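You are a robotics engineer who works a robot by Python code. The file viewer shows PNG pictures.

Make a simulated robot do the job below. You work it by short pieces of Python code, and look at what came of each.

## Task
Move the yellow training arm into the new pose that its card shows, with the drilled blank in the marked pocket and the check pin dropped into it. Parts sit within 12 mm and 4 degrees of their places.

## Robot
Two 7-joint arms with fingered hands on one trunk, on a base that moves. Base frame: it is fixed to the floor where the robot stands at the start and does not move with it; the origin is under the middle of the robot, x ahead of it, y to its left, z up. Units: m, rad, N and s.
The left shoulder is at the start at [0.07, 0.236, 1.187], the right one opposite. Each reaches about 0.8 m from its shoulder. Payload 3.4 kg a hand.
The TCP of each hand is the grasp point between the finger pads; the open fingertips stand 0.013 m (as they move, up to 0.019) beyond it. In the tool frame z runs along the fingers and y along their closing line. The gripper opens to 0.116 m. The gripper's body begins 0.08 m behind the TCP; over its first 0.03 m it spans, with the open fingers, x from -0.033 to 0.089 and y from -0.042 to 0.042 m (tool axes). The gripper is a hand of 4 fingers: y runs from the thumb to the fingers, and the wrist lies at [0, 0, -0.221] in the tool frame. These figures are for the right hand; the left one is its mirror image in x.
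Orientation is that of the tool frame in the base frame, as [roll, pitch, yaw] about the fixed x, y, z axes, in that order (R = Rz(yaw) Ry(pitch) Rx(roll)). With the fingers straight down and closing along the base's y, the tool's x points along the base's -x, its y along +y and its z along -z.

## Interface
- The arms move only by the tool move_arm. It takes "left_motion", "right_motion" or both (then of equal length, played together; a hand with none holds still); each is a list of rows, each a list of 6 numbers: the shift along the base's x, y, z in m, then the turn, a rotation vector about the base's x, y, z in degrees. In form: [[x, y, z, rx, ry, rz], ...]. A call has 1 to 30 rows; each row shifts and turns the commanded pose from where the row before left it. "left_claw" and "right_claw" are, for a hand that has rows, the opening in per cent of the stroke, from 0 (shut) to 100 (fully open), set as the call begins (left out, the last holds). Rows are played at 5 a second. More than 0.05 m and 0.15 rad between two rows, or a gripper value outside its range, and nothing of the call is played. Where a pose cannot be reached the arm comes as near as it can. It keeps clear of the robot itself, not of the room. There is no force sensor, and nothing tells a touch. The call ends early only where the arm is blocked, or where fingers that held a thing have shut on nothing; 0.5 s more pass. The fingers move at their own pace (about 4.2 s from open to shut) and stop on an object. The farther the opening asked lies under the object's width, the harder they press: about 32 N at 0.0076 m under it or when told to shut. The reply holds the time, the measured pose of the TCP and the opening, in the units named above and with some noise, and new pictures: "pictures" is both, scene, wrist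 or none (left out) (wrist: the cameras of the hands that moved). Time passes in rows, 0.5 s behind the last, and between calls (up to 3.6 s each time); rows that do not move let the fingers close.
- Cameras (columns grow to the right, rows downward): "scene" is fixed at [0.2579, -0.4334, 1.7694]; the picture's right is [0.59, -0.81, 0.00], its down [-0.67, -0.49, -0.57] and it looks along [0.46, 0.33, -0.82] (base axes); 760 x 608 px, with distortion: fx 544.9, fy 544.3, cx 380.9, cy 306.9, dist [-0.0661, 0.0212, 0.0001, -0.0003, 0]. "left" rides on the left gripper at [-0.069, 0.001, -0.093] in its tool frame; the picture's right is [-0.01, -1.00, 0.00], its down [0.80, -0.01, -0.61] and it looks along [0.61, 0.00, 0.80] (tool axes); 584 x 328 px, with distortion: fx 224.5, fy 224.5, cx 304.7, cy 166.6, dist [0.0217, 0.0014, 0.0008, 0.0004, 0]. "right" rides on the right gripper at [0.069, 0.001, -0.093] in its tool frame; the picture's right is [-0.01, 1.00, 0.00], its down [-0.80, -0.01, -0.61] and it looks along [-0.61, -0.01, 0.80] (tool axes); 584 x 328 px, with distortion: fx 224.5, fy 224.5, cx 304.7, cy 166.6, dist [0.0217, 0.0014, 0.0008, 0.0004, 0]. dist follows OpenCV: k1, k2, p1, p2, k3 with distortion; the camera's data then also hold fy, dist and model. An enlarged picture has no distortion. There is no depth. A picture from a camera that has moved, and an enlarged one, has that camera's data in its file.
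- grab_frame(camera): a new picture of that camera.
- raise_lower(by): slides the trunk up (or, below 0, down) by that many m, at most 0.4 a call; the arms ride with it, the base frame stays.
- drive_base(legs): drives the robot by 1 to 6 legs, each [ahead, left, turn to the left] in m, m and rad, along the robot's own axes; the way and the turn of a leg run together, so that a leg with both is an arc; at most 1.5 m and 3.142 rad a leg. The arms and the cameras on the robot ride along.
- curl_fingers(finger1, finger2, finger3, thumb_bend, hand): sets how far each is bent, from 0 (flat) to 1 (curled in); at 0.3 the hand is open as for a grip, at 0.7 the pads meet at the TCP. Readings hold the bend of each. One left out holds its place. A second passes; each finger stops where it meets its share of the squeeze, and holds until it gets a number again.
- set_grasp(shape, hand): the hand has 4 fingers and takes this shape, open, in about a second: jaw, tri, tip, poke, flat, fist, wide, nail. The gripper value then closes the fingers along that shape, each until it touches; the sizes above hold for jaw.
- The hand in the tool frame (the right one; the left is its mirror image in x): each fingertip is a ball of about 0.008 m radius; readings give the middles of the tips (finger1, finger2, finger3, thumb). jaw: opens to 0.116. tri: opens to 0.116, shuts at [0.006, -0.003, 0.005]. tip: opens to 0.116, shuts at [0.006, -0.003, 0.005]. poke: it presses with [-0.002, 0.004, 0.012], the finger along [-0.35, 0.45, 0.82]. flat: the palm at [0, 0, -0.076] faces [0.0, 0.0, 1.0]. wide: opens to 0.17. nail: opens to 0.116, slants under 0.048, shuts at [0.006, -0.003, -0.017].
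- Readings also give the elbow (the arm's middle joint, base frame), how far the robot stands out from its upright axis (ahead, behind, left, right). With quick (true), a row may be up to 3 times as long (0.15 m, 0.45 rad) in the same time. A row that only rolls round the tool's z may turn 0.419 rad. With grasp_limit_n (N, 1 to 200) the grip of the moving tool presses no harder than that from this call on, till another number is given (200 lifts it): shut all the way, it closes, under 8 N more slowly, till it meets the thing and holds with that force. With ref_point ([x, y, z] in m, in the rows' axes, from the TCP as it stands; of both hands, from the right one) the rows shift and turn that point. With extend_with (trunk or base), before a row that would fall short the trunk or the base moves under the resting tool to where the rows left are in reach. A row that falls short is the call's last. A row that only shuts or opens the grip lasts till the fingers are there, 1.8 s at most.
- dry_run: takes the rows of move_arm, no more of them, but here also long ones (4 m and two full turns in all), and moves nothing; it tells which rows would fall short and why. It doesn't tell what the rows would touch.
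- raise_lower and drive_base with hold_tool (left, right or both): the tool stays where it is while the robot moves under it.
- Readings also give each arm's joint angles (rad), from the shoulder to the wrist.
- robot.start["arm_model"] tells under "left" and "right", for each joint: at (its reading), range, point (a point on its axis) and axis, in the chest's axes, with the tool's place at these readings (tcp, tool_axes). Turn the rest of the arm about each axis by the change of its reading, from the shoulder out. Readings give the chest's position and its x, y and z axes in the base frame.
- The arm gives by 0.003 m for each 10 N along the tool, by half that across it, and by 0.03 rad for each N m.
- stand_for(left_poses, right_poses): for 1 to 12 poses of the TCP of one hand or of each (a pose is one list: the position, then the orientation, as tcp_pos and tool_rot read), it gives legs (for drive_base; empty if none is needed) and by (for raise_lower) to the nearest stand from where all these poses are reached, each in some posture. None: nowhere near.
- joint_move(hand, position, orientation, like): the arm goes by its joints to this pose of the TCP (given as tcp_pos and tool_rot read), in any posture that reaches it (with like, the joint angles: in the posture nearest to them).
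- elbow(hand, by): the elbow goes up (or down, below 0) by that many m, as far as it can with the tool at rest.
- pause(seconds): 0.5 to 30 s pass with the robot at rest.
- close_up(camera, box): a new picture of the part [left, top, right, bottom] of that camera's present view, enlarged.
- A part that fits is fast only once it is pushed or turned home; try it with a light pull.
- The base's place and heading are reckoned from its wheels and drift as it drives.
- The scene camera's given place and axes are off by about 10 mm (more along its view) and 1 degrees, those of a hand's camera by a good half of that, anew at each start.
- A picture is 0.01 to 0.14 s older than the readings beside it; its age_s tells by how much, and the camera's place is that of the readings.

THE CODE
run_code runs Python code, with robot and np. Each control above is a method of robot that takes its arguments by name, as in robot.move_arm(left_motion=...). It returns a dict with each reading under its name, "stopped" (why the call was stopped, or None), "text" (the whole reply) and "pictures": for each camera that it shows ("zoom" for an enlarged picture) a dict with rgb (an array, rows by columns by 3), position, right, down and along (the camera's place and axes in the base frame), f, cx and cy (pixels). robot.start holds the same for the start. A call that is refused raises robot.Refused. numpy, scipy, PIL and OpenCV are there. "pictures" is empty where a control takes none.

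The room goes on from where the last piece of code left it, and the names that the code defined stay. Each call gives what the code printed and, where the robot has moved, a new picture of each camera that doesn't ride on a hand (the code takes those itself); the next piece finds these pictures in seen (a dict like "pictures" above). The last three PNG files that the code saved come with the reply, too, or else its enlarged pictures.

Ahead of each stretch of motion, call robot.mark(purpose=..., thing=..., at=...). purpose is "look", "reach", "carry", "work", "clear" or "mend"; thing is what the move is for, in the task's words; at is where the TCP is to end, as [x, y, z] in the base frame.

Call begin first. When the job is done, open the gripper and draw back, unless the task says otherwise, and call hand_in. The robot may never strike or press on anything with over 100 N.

Request:
begin()

```text
The code runs in /workdir/runs/start0.
t: 0.0
left_tcp_pos: [0.4665, 0.086, 1.1794]
left_tool_rot: [-3.141, -0.002, -3.141]
left_finger_gap: 0.1159
left_shape: jaw
left_bend: [0.3, 0.3, 0.3, 0.3]
left_fingertips: [[-0.0185, 0.0659, 0.0054], [0.019, 0.0658, 0.005], [0.0182, -0.0665, 0.0052], [-0.0182, -0.0663, 0.0053]]
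left_joint angles: [1.878, 0.419, -1.304, 1.442, -1.323, 1.984, -0.457]
left_elbow: [0.3206, 0.3215, 1.2734]
right_tcp_pos: [0.374, -0.2925, 1.1362]
right_tool_rot: [3.14, -0.001, -3.141]
right_finger_gap: 0.1156
right_shape: jaw
right_bend: [0.3, 0.3, 0.3, 0.3]
right_fingertips: [[0.0191, 0.0654, 0.005], [-0.0194, 0.0662, 0.0047], [-0.0194, -0.0661, 0.0045], [0.0189, -0.066, 0.0046]]
right_joint angles: [-0.04, 2.279, 0.339, 2.044, -0.824, 1.463, 2.143]
right_elbow: [0.1064, -0.4361, 1.3692]
trunk travel left (down, up): [-0.694, 0.246]
robot x, y, heading: [0.0034, -0.0013, -0.003]
stands out: [0.561, 0.263, 0.393, 0.516]
chest position: [0.0022, -0.0002, 1.1879]
chest axes: [[1.0, 0.0, -0.0024], [0.0, 1.0, 0.0007], [0.0024, -0.0007, 1.0]]
at 0 s; pictures: scene
```

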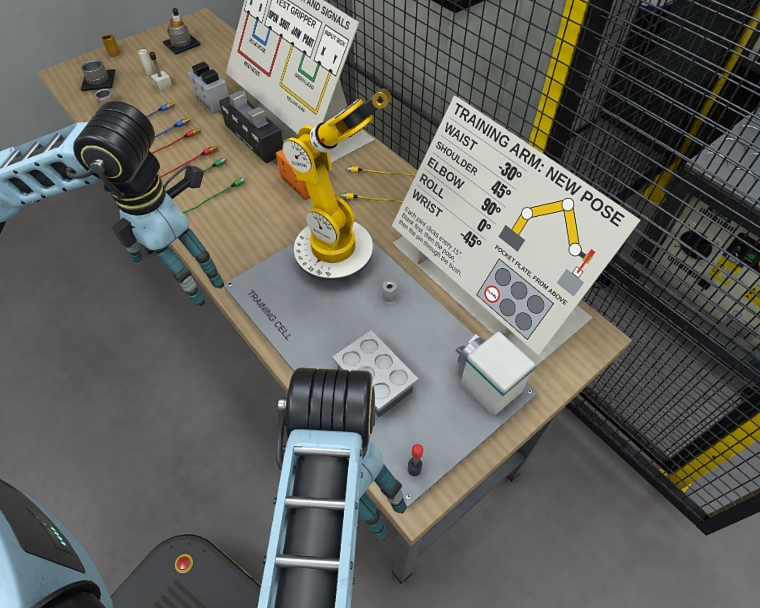

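```python
from PIL import Image
import json
def save(p,name):
    Image.fromarray(np.asarray(p['rgb']).astype(np.uint8)).save(name)
print(robot.start.keys())
print(json.dumps(robot.start['arm_model'],default=str))
for n,b in [('card',[390,85,650,365]),('arm',[260,80,410,290]),('plate',[320,260,550,490])]:
    r=robot.close_up(camera='scene',box=b)
    p=r['pictures']['zoom']; print(r['text']); print({k:(v if k!='rgb' else v.shape) for k,v in p.items()})
    globals()['Z_'+n]=p
    save(p,n+'.png')
```

```text
dict_keys(['stopped', 'text', 't', 'left_tcp_pos', 'left_tool_rot', 'left_finger_gap', 'left_shape', 'left_bend', 'left_fingertips', 'left_joint angles', 'left_elbow', 'right_tcp_pos', 'right_tool_rot', 'right_finger_gap', 'right_shape', 'right_bend', 'right_fingertips', 'right_joint angles', 'right_elbow', 'trunk travel left (down, up)', 'robot x, y, heading', 'stands out', 'chest position', 'chest axes', 'pictures', 'arm_model'])
{"left": {"at": [1.87745, 0.41836, -1.30289, 1.44164, -1.32279, 1.98514, -0.45675], "range": [[-1.15192, 2.96706], [-0.40143, 2.56563], [-2.56563, 2.56563], [0.03491, 2.51327], [-2.86234, 2.86234], [-2.00713, 2.00713], [-3.00197, 3.00197]], "point": [[0.0671, 0.1701, 0.0001], [0.0671, 0.237, 0.0001], [0.1385, 0.2703, 0.0229], [0.3136, 0.3229, 0.0867], [0.3763, 0.2579, 0.1325], [0.4594, 0.0884, 0.216], [0.4596, 0.0884, 0.161]], "axis": [[0.0, -1.0, 0.0007], [-0.3043, 0.0007, 0.9526], [-0.8705, -0.4064, -0.2777], [0.3958, -0.2425, -0.8857], [-0.4023, 0.8212, -0.4046], [0.8974, 0.4412, 0.0031], [-0.0038, 0.0007, 1.0]], "slides": [false, false, false, false, false, false, false], "tcp": [0.4602, 0.0883, -0.0054], "tool_axes": [[-1.0, -0.0001, -0.0038], [-0.0001, 1.0, -0.0007], [0.0038, -0.0007, -1.0]]}, "right": {"at": [-0.04102, 2.2794, 0.33807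, 2.04448, -0.8238, 1.46189, 2.14309], "range": [[-1.15192, 2.96706], [-0.40143, 2.56563], [-2.56563, 2.56563], [0.03491, 2.51327], [-2.86234, 2.86234], [-2.00713, 2.00713], [-3.00197, 3.00197]], "point": [[0.0671, -0.1683, 0.0004], [0.0671, -0.2352, 0.0004], [0.0692, -0.2975, 0.0538], [0.1013, -0.4366, 0.1846], [0.1956, -0.4008, 0.1938], [0.3681, -0.2897, 0.172], [0.3684, -0.2897, 0.1171]], "axis": [[0.0, -1.0, 0.0007], [-0.9993, 0.0, 0.0385], [0.0251, -0.7588, 0.6508], [-0.3039, 0.6144, 0.7281], [0.8361, 0.5384, -0.1053], [-0.5416, 0.8407, -0.0023], [0.004, -0.0001, -1.0]], "slides": [false, false, false, false, false, false, false], "tcp": [0.369, -0.2897, -0.0494], "tool_axes": [[-1.0, 0.0, -0.004], [0.0, 1.0, -0.0001], [0.004, -0.0001, -1.0]]}}
2.11 times; it has an f, cx and cy of its own
{'position': array([ 0.2579, -0.4334,  1.7694]), 'right': array([ 0.5893, -0.8079,  0.    ]), 'down': array([-0.665 , -0.4851, -0.5679]), 'along': array([ 0.4588,  0.3347, -0.8231]), 'f': 1152.1, 'cx': 78.5, 'cy': 481.7, 'age_s': 0.088, 'rgb': (607, 760, 3)}
2.84 times; it has an f, cx and cy of its own
{'position': array([ 0.2579, -0.4334,  1.7694]), 'right': array([ 0.5893, -0.8079,  0.    ]), 'down': array([-0.665 , -0.4851, -0.5679]), 'along': array([ 0.4588,  0.3347, -0.8231]), 'f': 1548.7, 'cx': 512.2, 'cy': 654.6, 'age_s': 0.088, 'rgb': (607, 760, 3)}
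2.60 times; it has an f, cx and cy of its own
{'position': array([ 0.2579, -0.4334,  1.7694]), 'right': array([ 0.5893, -0.8079,  0.    ]), 'down': array([-0.665 , -0.4851, -0.5679]), 'along': array([ 0.4588,  0.3347, -0.8231]), 'f': 1418.5, 'cx': 236.6, 'cy': 123.0, 'age_s': 0.088, 'rgb': (607, 760, 3)}
at 0 s; pictures: card.png, arm.png, plate.png
```

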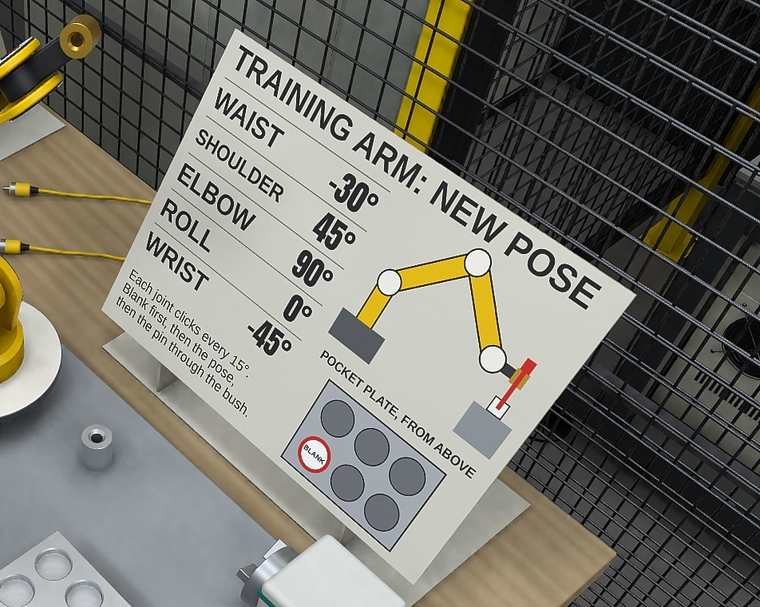

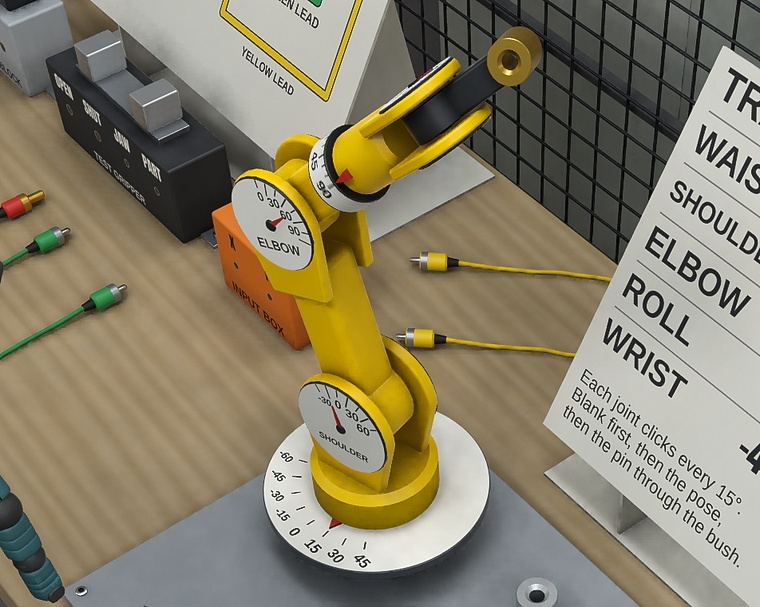

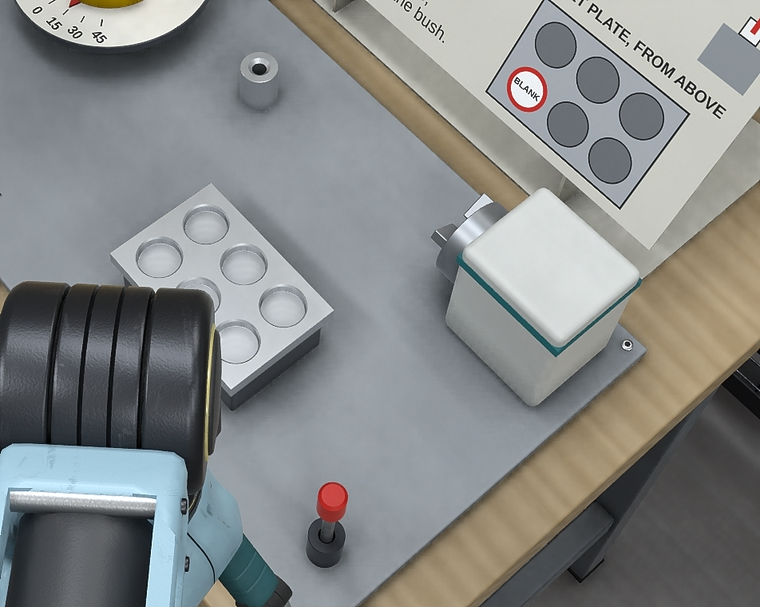

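```python
for c in ['left','right']:
    r=robot.grab_frame(camera=c)
    p=r['pictures'][c]; print({k:(v if k!='rgb' else v.shape) for k,v in p.items()})
    globals()['W0_'+c]=p
    Image.fromarray(p['rgb']).resize((1168,656),Image.LANCZOS).save(c+'.png')
S0=robot.grab_frame(camera='scene')['pictures']['scene']
print({k:(v if k!='rgb' else v.shape) for k,v in S0.items()})
Image.fromarray(S0['rgb']).resize((1520,1216),Image.LANCZOS).save('s.png')
```

```text
{'position': array([0.5351, 0.0879, 1.2726]), 'right': array([ 9.7e-03, -1.0e+00, -9.0e-04]), 'down': array([-0.7933, -0.0082,  0.6087]), 'along': array([-0.6087, -0.0051, -0.7933]), 'f': 224.5, 'cx': 304.7, 'cy': 166.6, 'fy': 224.5, 'dist': array([0.0217, 0.0014, 0.0008, 0.0004, 0.    ]), 'model': 'radial', 'age_s': 0.111, 'rgb': (328, 584, 3)}
{'position': array([ 0.3065, -0.292 ,  1.2284]), 'right': array([0.0087, 1.    , 0.0025]), 'down': array([ 0.7955, -0.0084,  0.606 ]), 'along': array([ 0.606 , -0.0033, -0.7955]), 'f': 224.5, 'cx': 304.7, 'cy': 166.6, 'fy': 224.5, 'dist': array([0.0217, 0.0014, 0.0008, 0.0004, 0.    ]), 'model': 'radial', 'age_s': 0.107, 'rgb': (328, 584, 3)}
{'position': array([ 0.2579, -0.4334,  1.7694]), 'right': array([ 0.5893, -0.8079,  0.    ]), 'down': array([-0.665 , -0.4851, -0.5679]), 'along': array([ 0.4588,  0.3347, -0.8231]), 'f': 544.9, 'cx': 380.9, 'cy': 306.9, 'fy': 544.3, 'dist': array([-0.0661,  0.0212,  0.0001, -0.0003,  0.    ]), 'model': 'radial', 'age_s': 0.088, 'rgb': (608, 760, 3)}
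at 0 s; pictures: left.png, right.png, s.png
```

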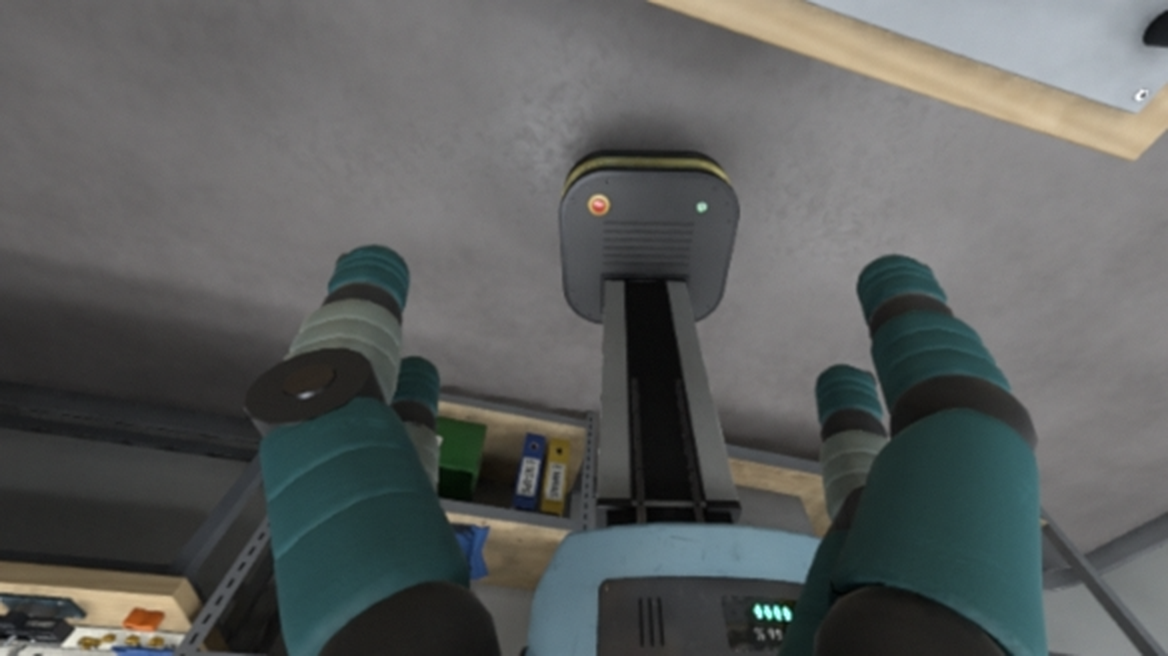

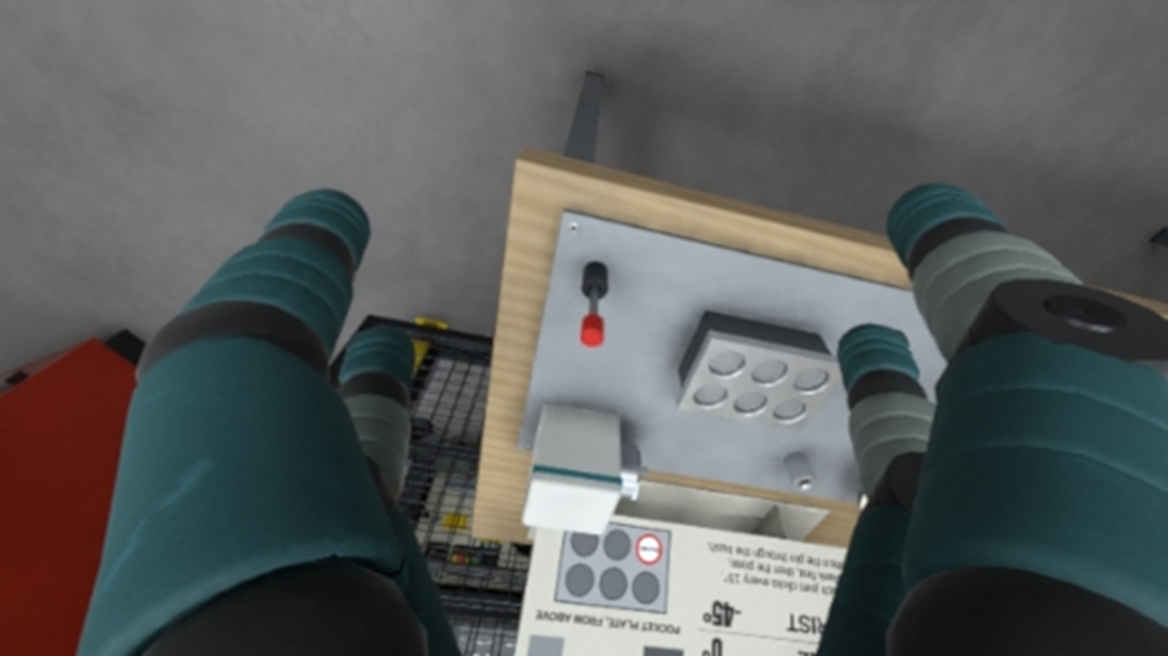

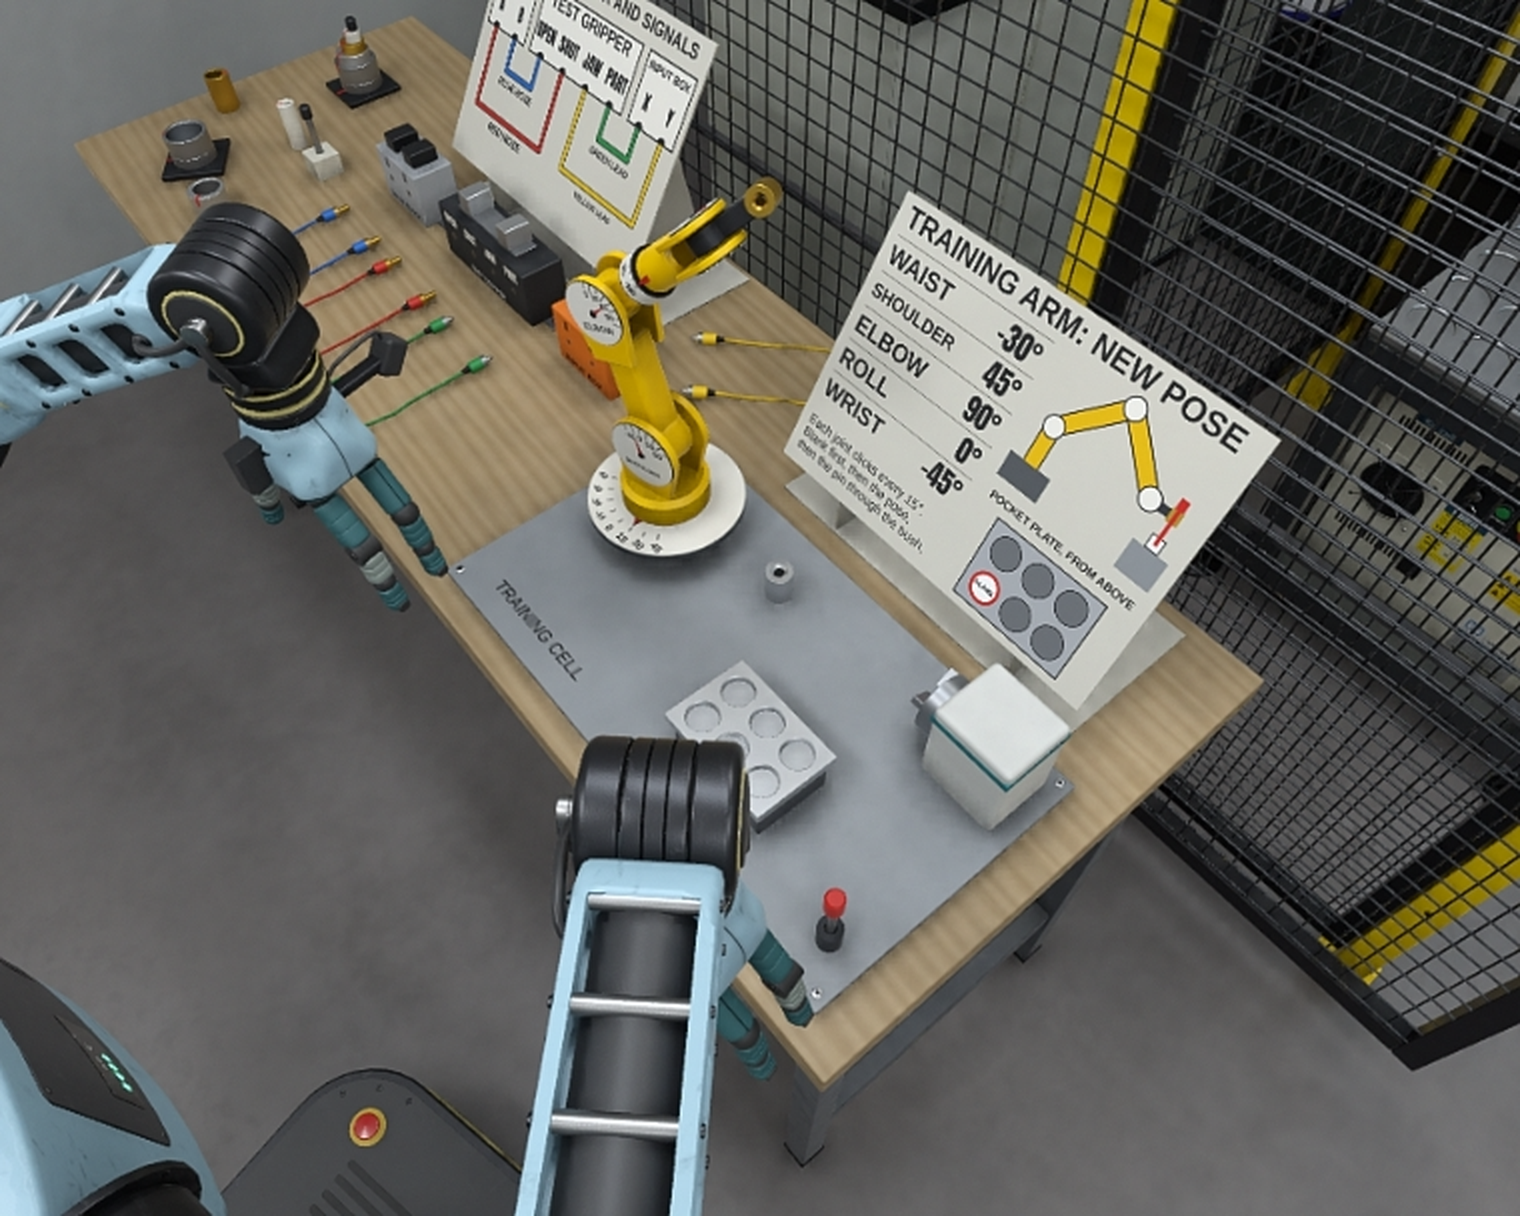

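```python
import cv2
from scipy.spatial.transform import Rotation as Rot
from scipy.optimize import least_squares
np.set_printoptions(precision=4,suppress=True,linewidth=150)
def camR(p): return np.array([p['right'],p['down'],p['along']],float).T
def K(p): return np.array([[p['f'],0,p['cx']],[0,p.get('fy',p['f']),p['cy']],[0,0,1.]])
def ray(p,uv):
    d=p.get('dist',None)
    d=np.zeros(5) if d is None else np.array(d,float)
    n=cv2.undistortPoints(np.array([[uv]],float),K(p),d)[0,0]
    v=camR(p)@np.array([n[0],n[1],1]); return np.array(p['position'],float),v/np.linalg.norm(v)
def proj(p,X):
    X=np.atleast_2d(X).astype(float)
    c=(X-np.array(p['position']))@np.linalg.inv(camR(p)).T
    d=p.get('dist',None); d=np.zeros(5) if d is None else np.array(d,float)
    return cv2.projectPoints(c,np.zeros(3),np.zeros(3),K(p),d)[0][:,0,:]
def onz(p,uv,z):
    o,v=ray(p,uv); return o+v*(z-o[2])/v[2]
def tri(*obs):
    A=np.zeros((3,3));b=np.zeros(3);rs=[ray(p,uv) for p,uv in obs]
    for o,v in rs:
        M=np.eye(3)-np.outer(v,v);A+=M;b+=M@o
    X=np.linalg.solve(A,b)
    return X,[np.linalg.norm(np.cross(X-o,v)) for o,v in rs]
def zoom(cam,box,name,scale=1):
    r=robot.close_up(camera=cam,box=box); p=r['pictures']['zoom']
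    im=Image.fromarray(p['rgb'])
    if scale!=1: im=im.resize((int(im.width*scale),int(im.height*scale)),Image.LANCZOS)
    im.save(name+'.png'); print(name,r['text'],p['rgb'].shape)
    return p
Za=zoom('scene',[275,80,400,180],'a',2)
Zb=zoom('scene',[270,185,395,285],'b',2)
Zc=zoom('right',[250,70,450,270],'c',2)
```

```text
a 5.90 times; it has an f, cx and cy of its own (607, 760, 3)
b 6.02 times; it has an f, cx and cy of its own (607, 760, 3)
c 1.65 times; it has an f, cx and cy of its own (327, 584, 3)
at 0 s; pictures: a.png, b.png, c.png
```

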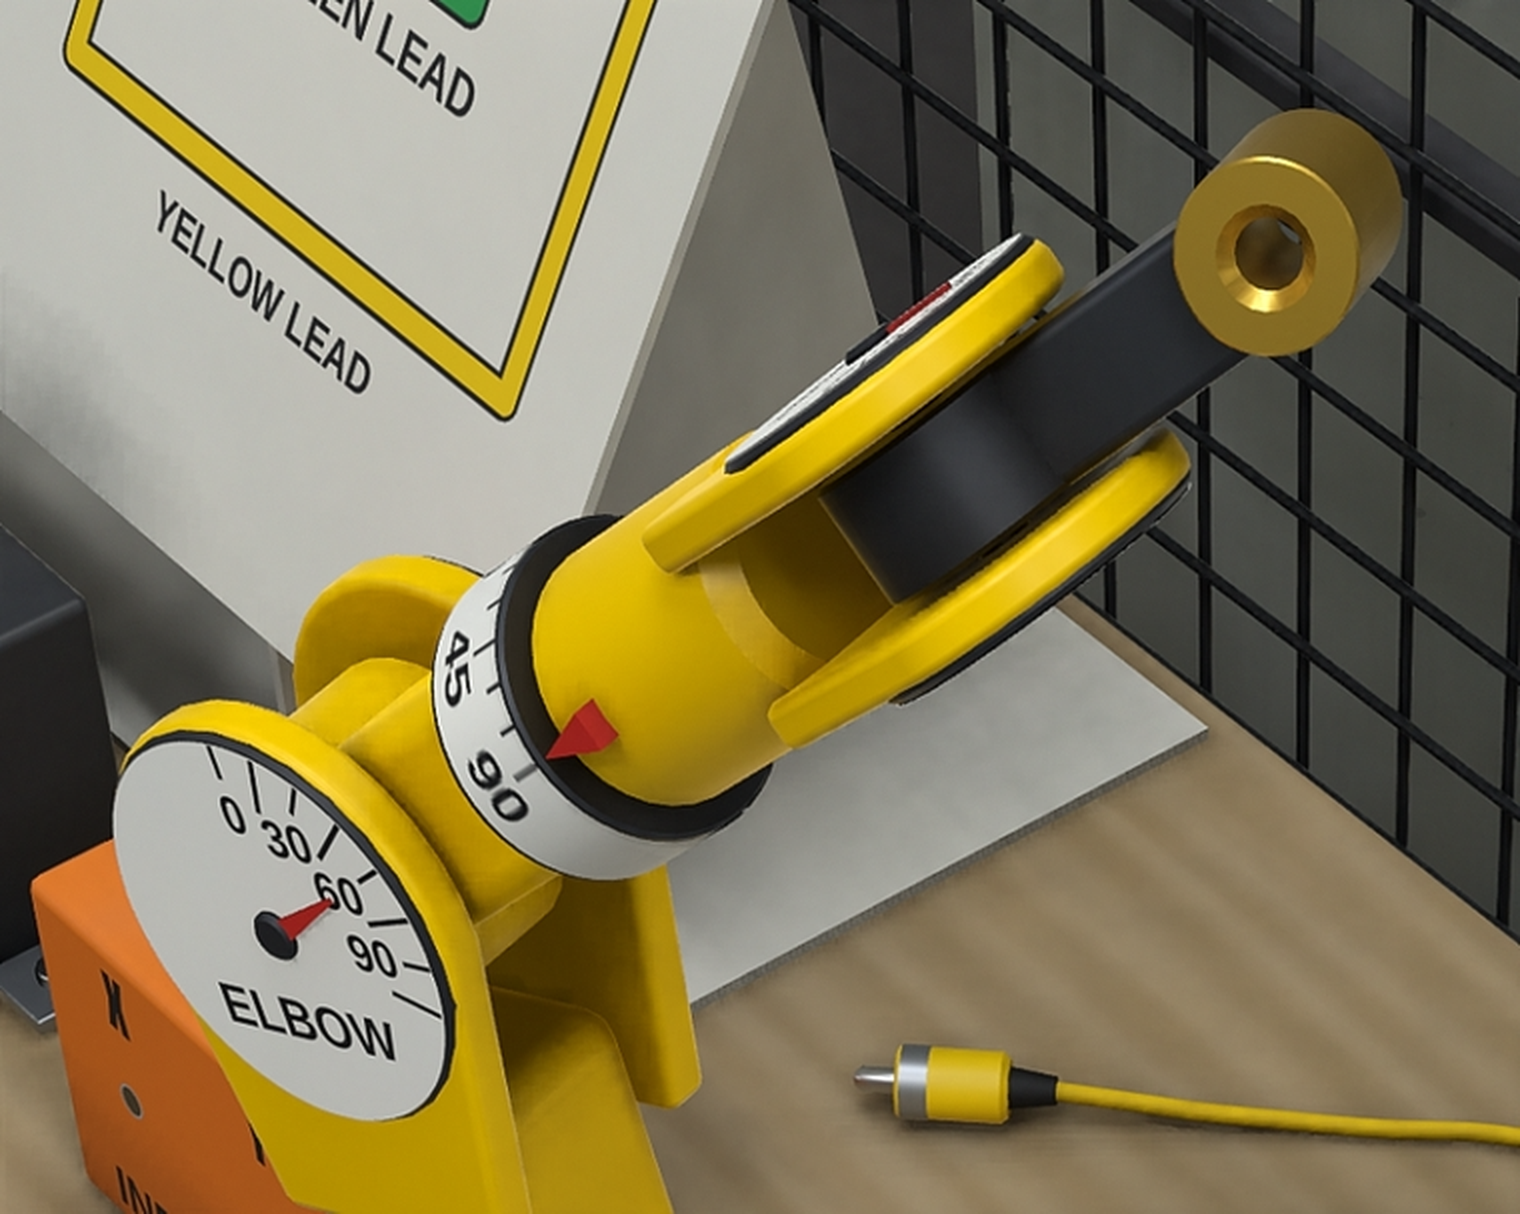

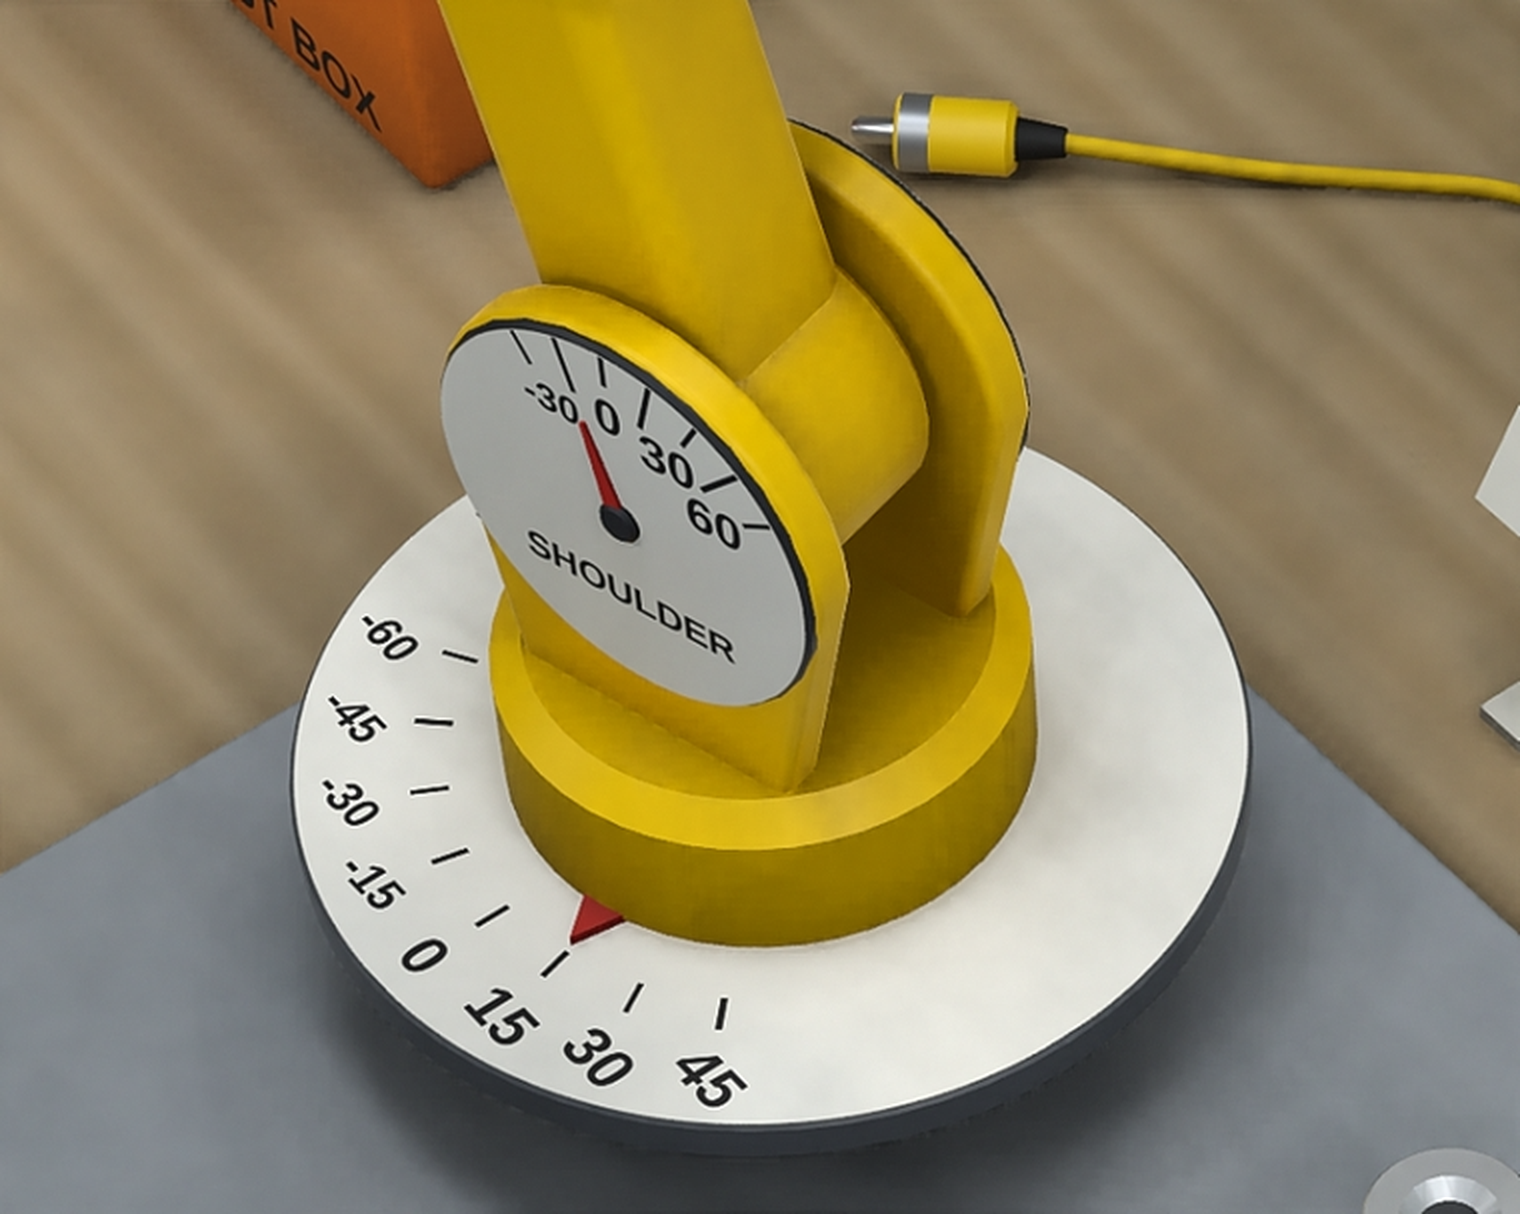

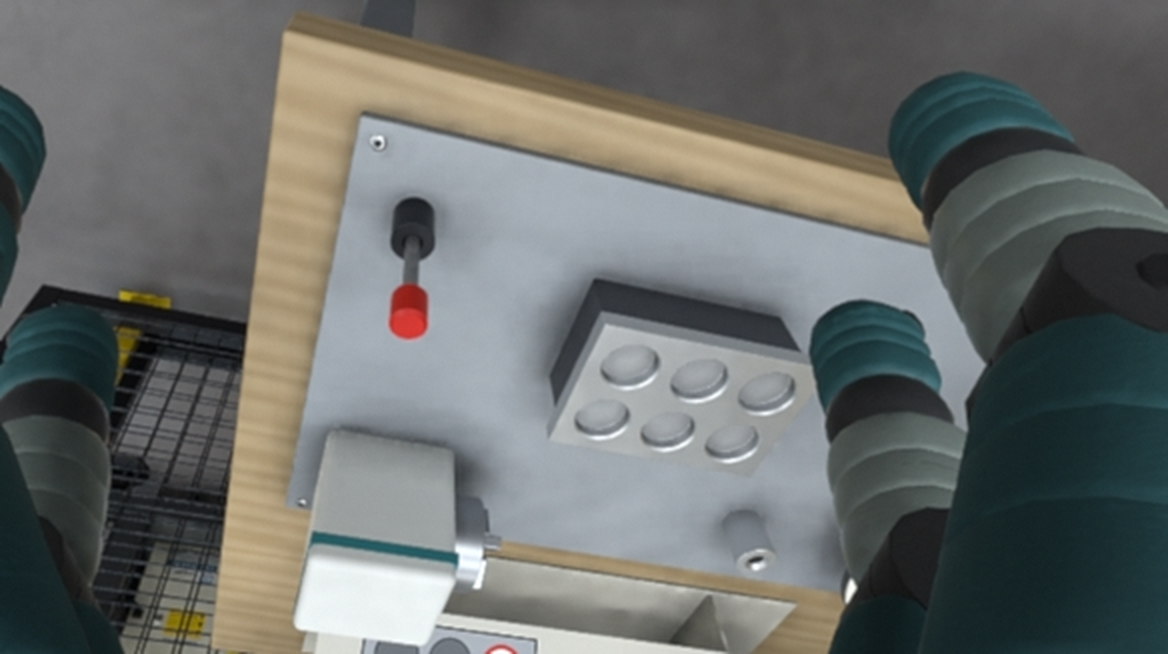

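```python
Zd=zoom('scene',[310,270,435,370],'a',2)
Ze=zoom('scene',[315,320,440,420],'b',2)
Zf=zoom('scene',[345,435,470,550],'c',2)
```

```text
a 6.05 times; it has an f, cx and cy of its own (607, 760, 3)
b 6.04 times; it has an f, cx and cy of its own (607, 760, 3)
c 5.14 times; it has an f, cx and cy of its own (607, 760, 3)
at 0 s; pictures: a.png, b.png, c.png
```

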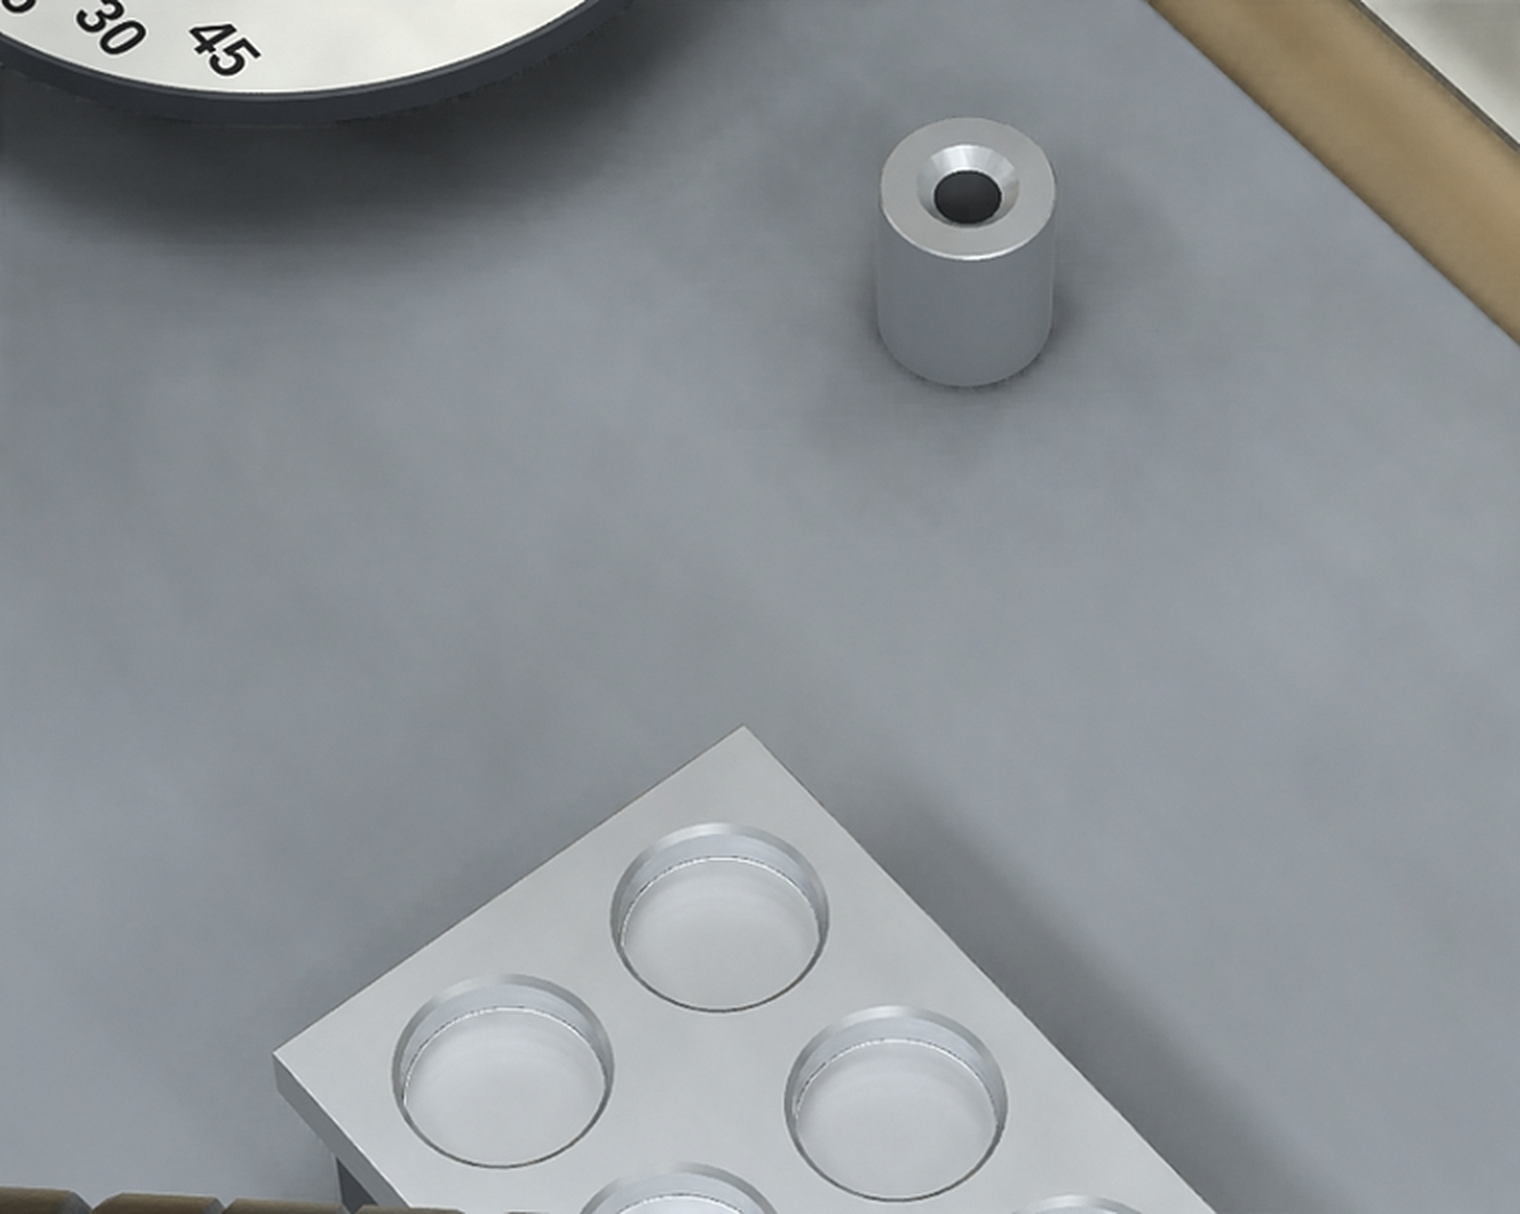

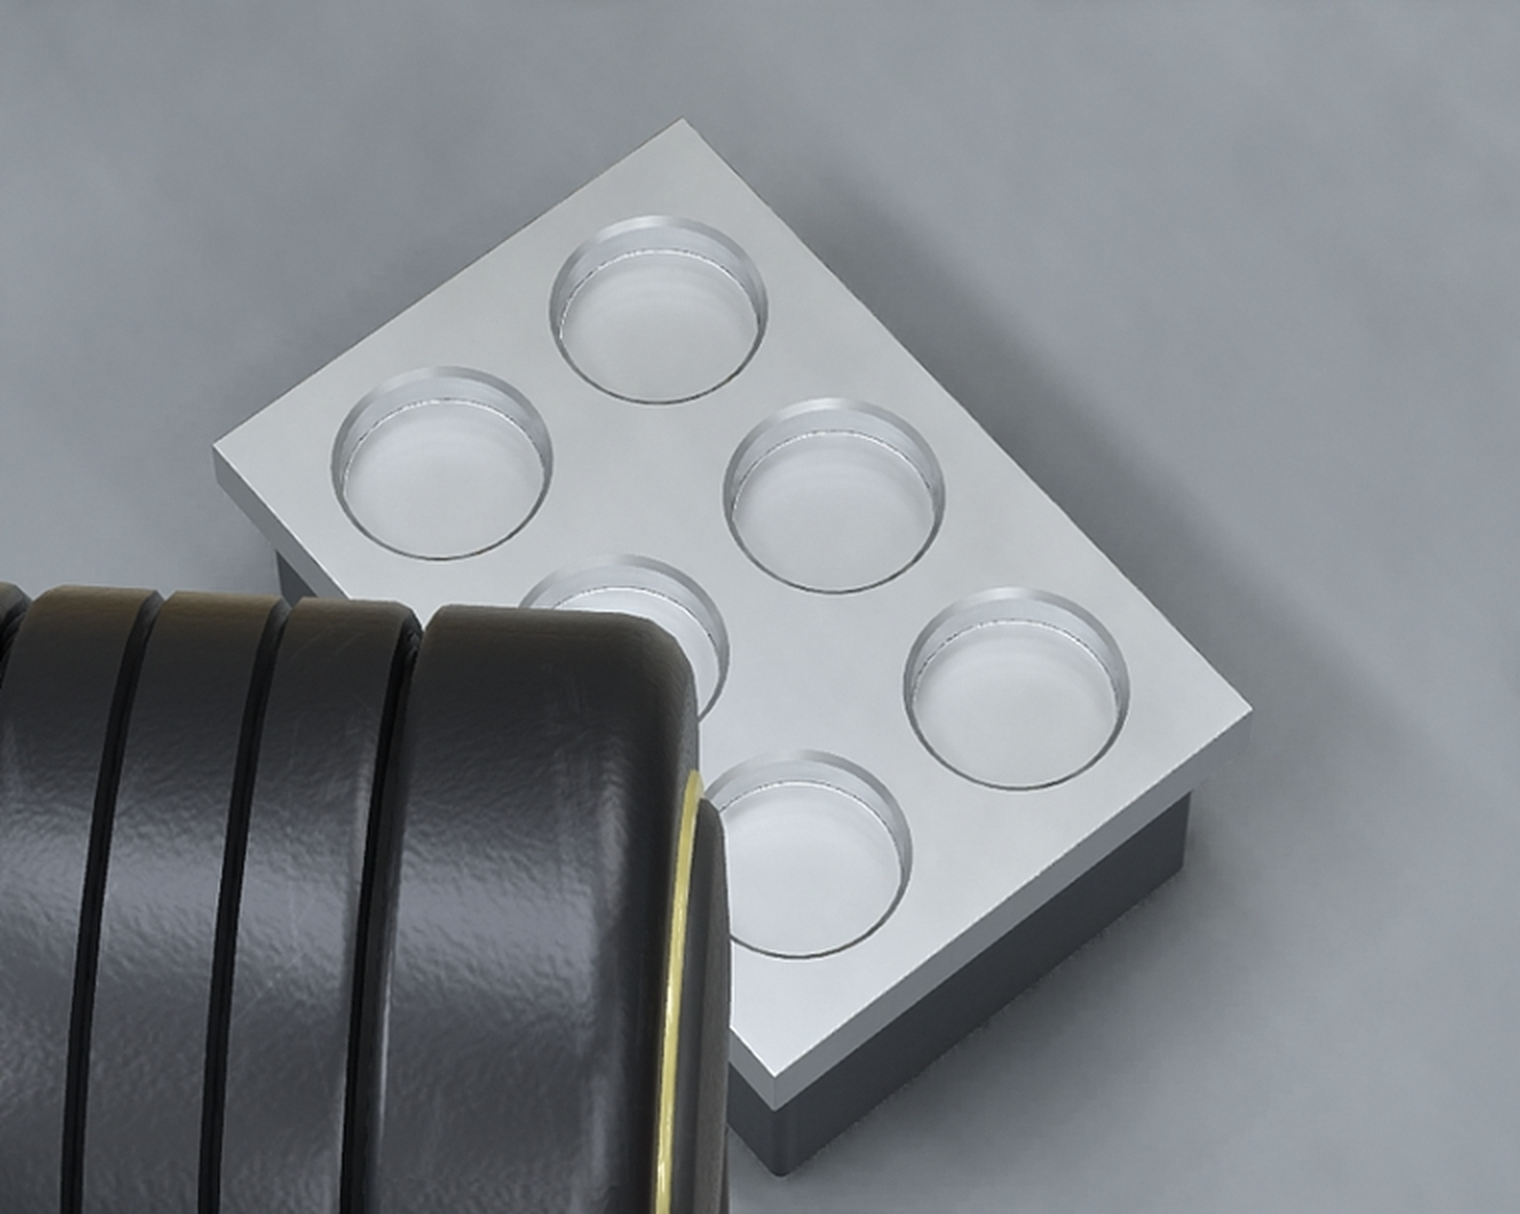

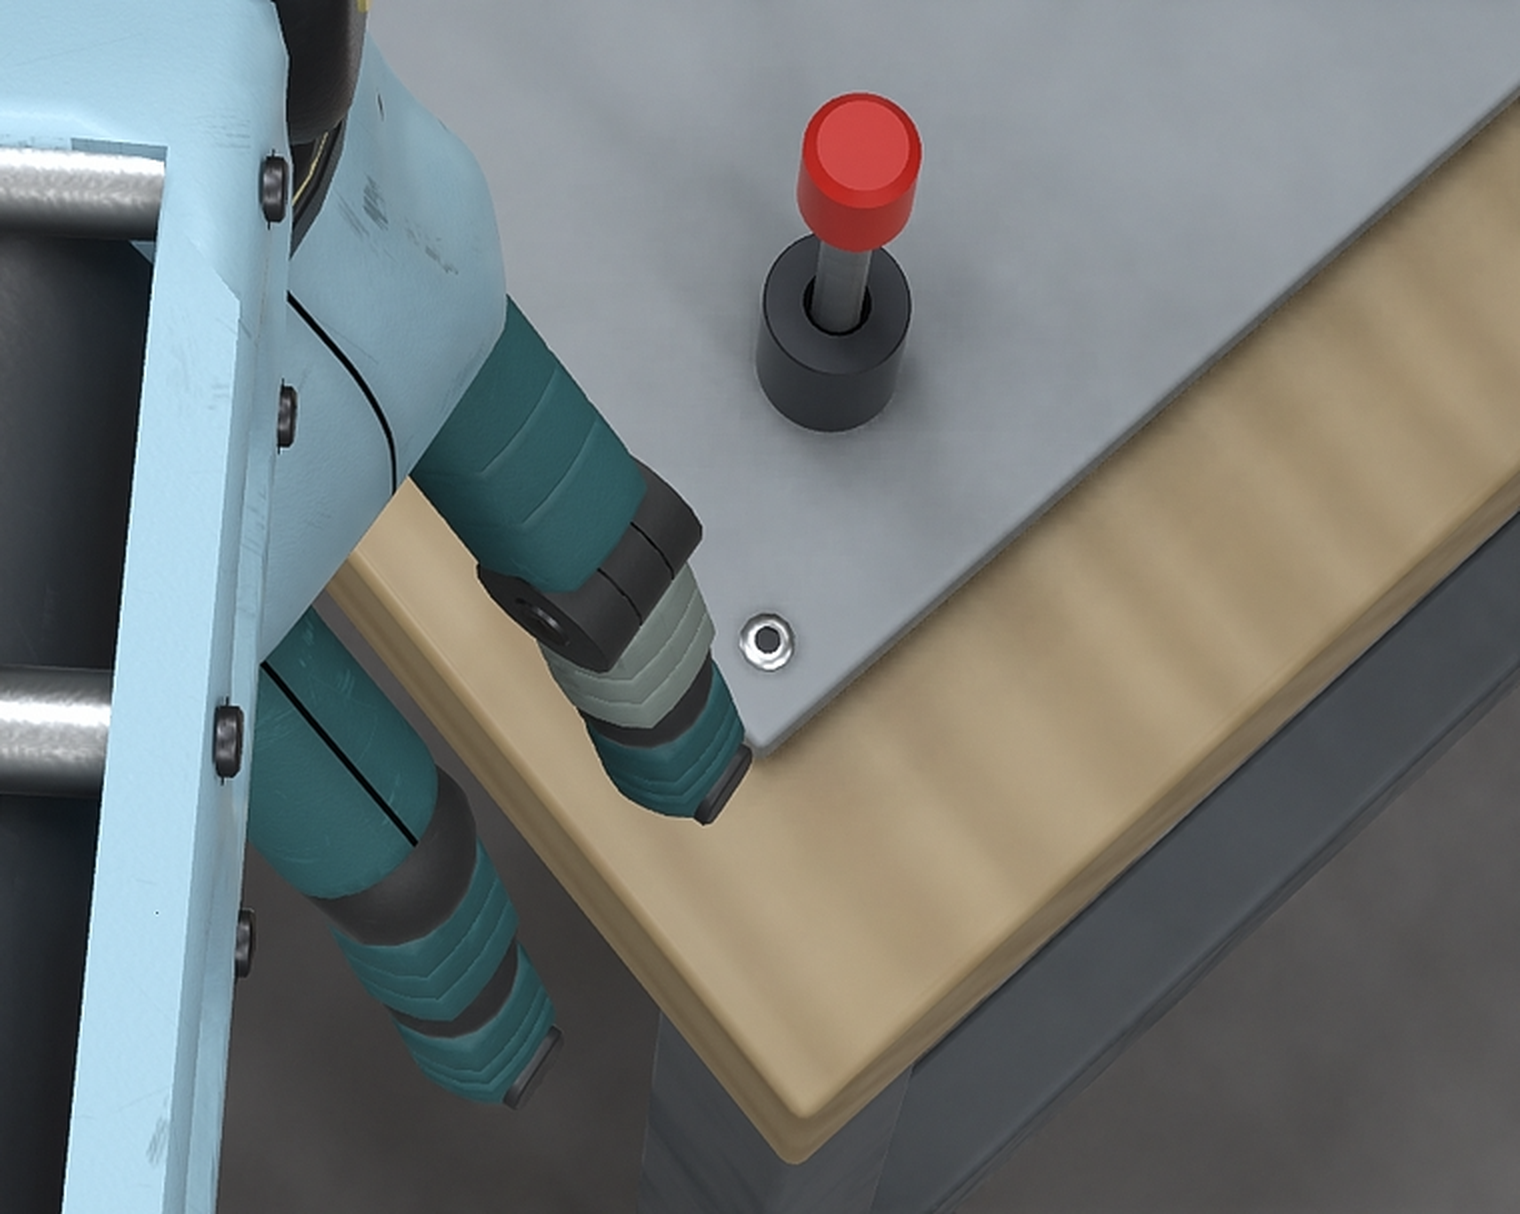

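```python
Zg=zoom('right',[325,150,435,220],'a',2.5)
Zh=zoom('right',[240,70,360,180],'b',2.5)
Zi=zoom('right',[350,205,450,260],'c',2.5)
```

```text
a 4.68 times; it has an f, cx and cy of its own (327, 584, 3)
b 2.98 times; it has an f, cx and cy of its own (327, 584, 3)
c 5.92 times; it has an f, cx and cy of its own (327, 584, 3)
at 0 s; pictures: a.png, b.png, c.png
```

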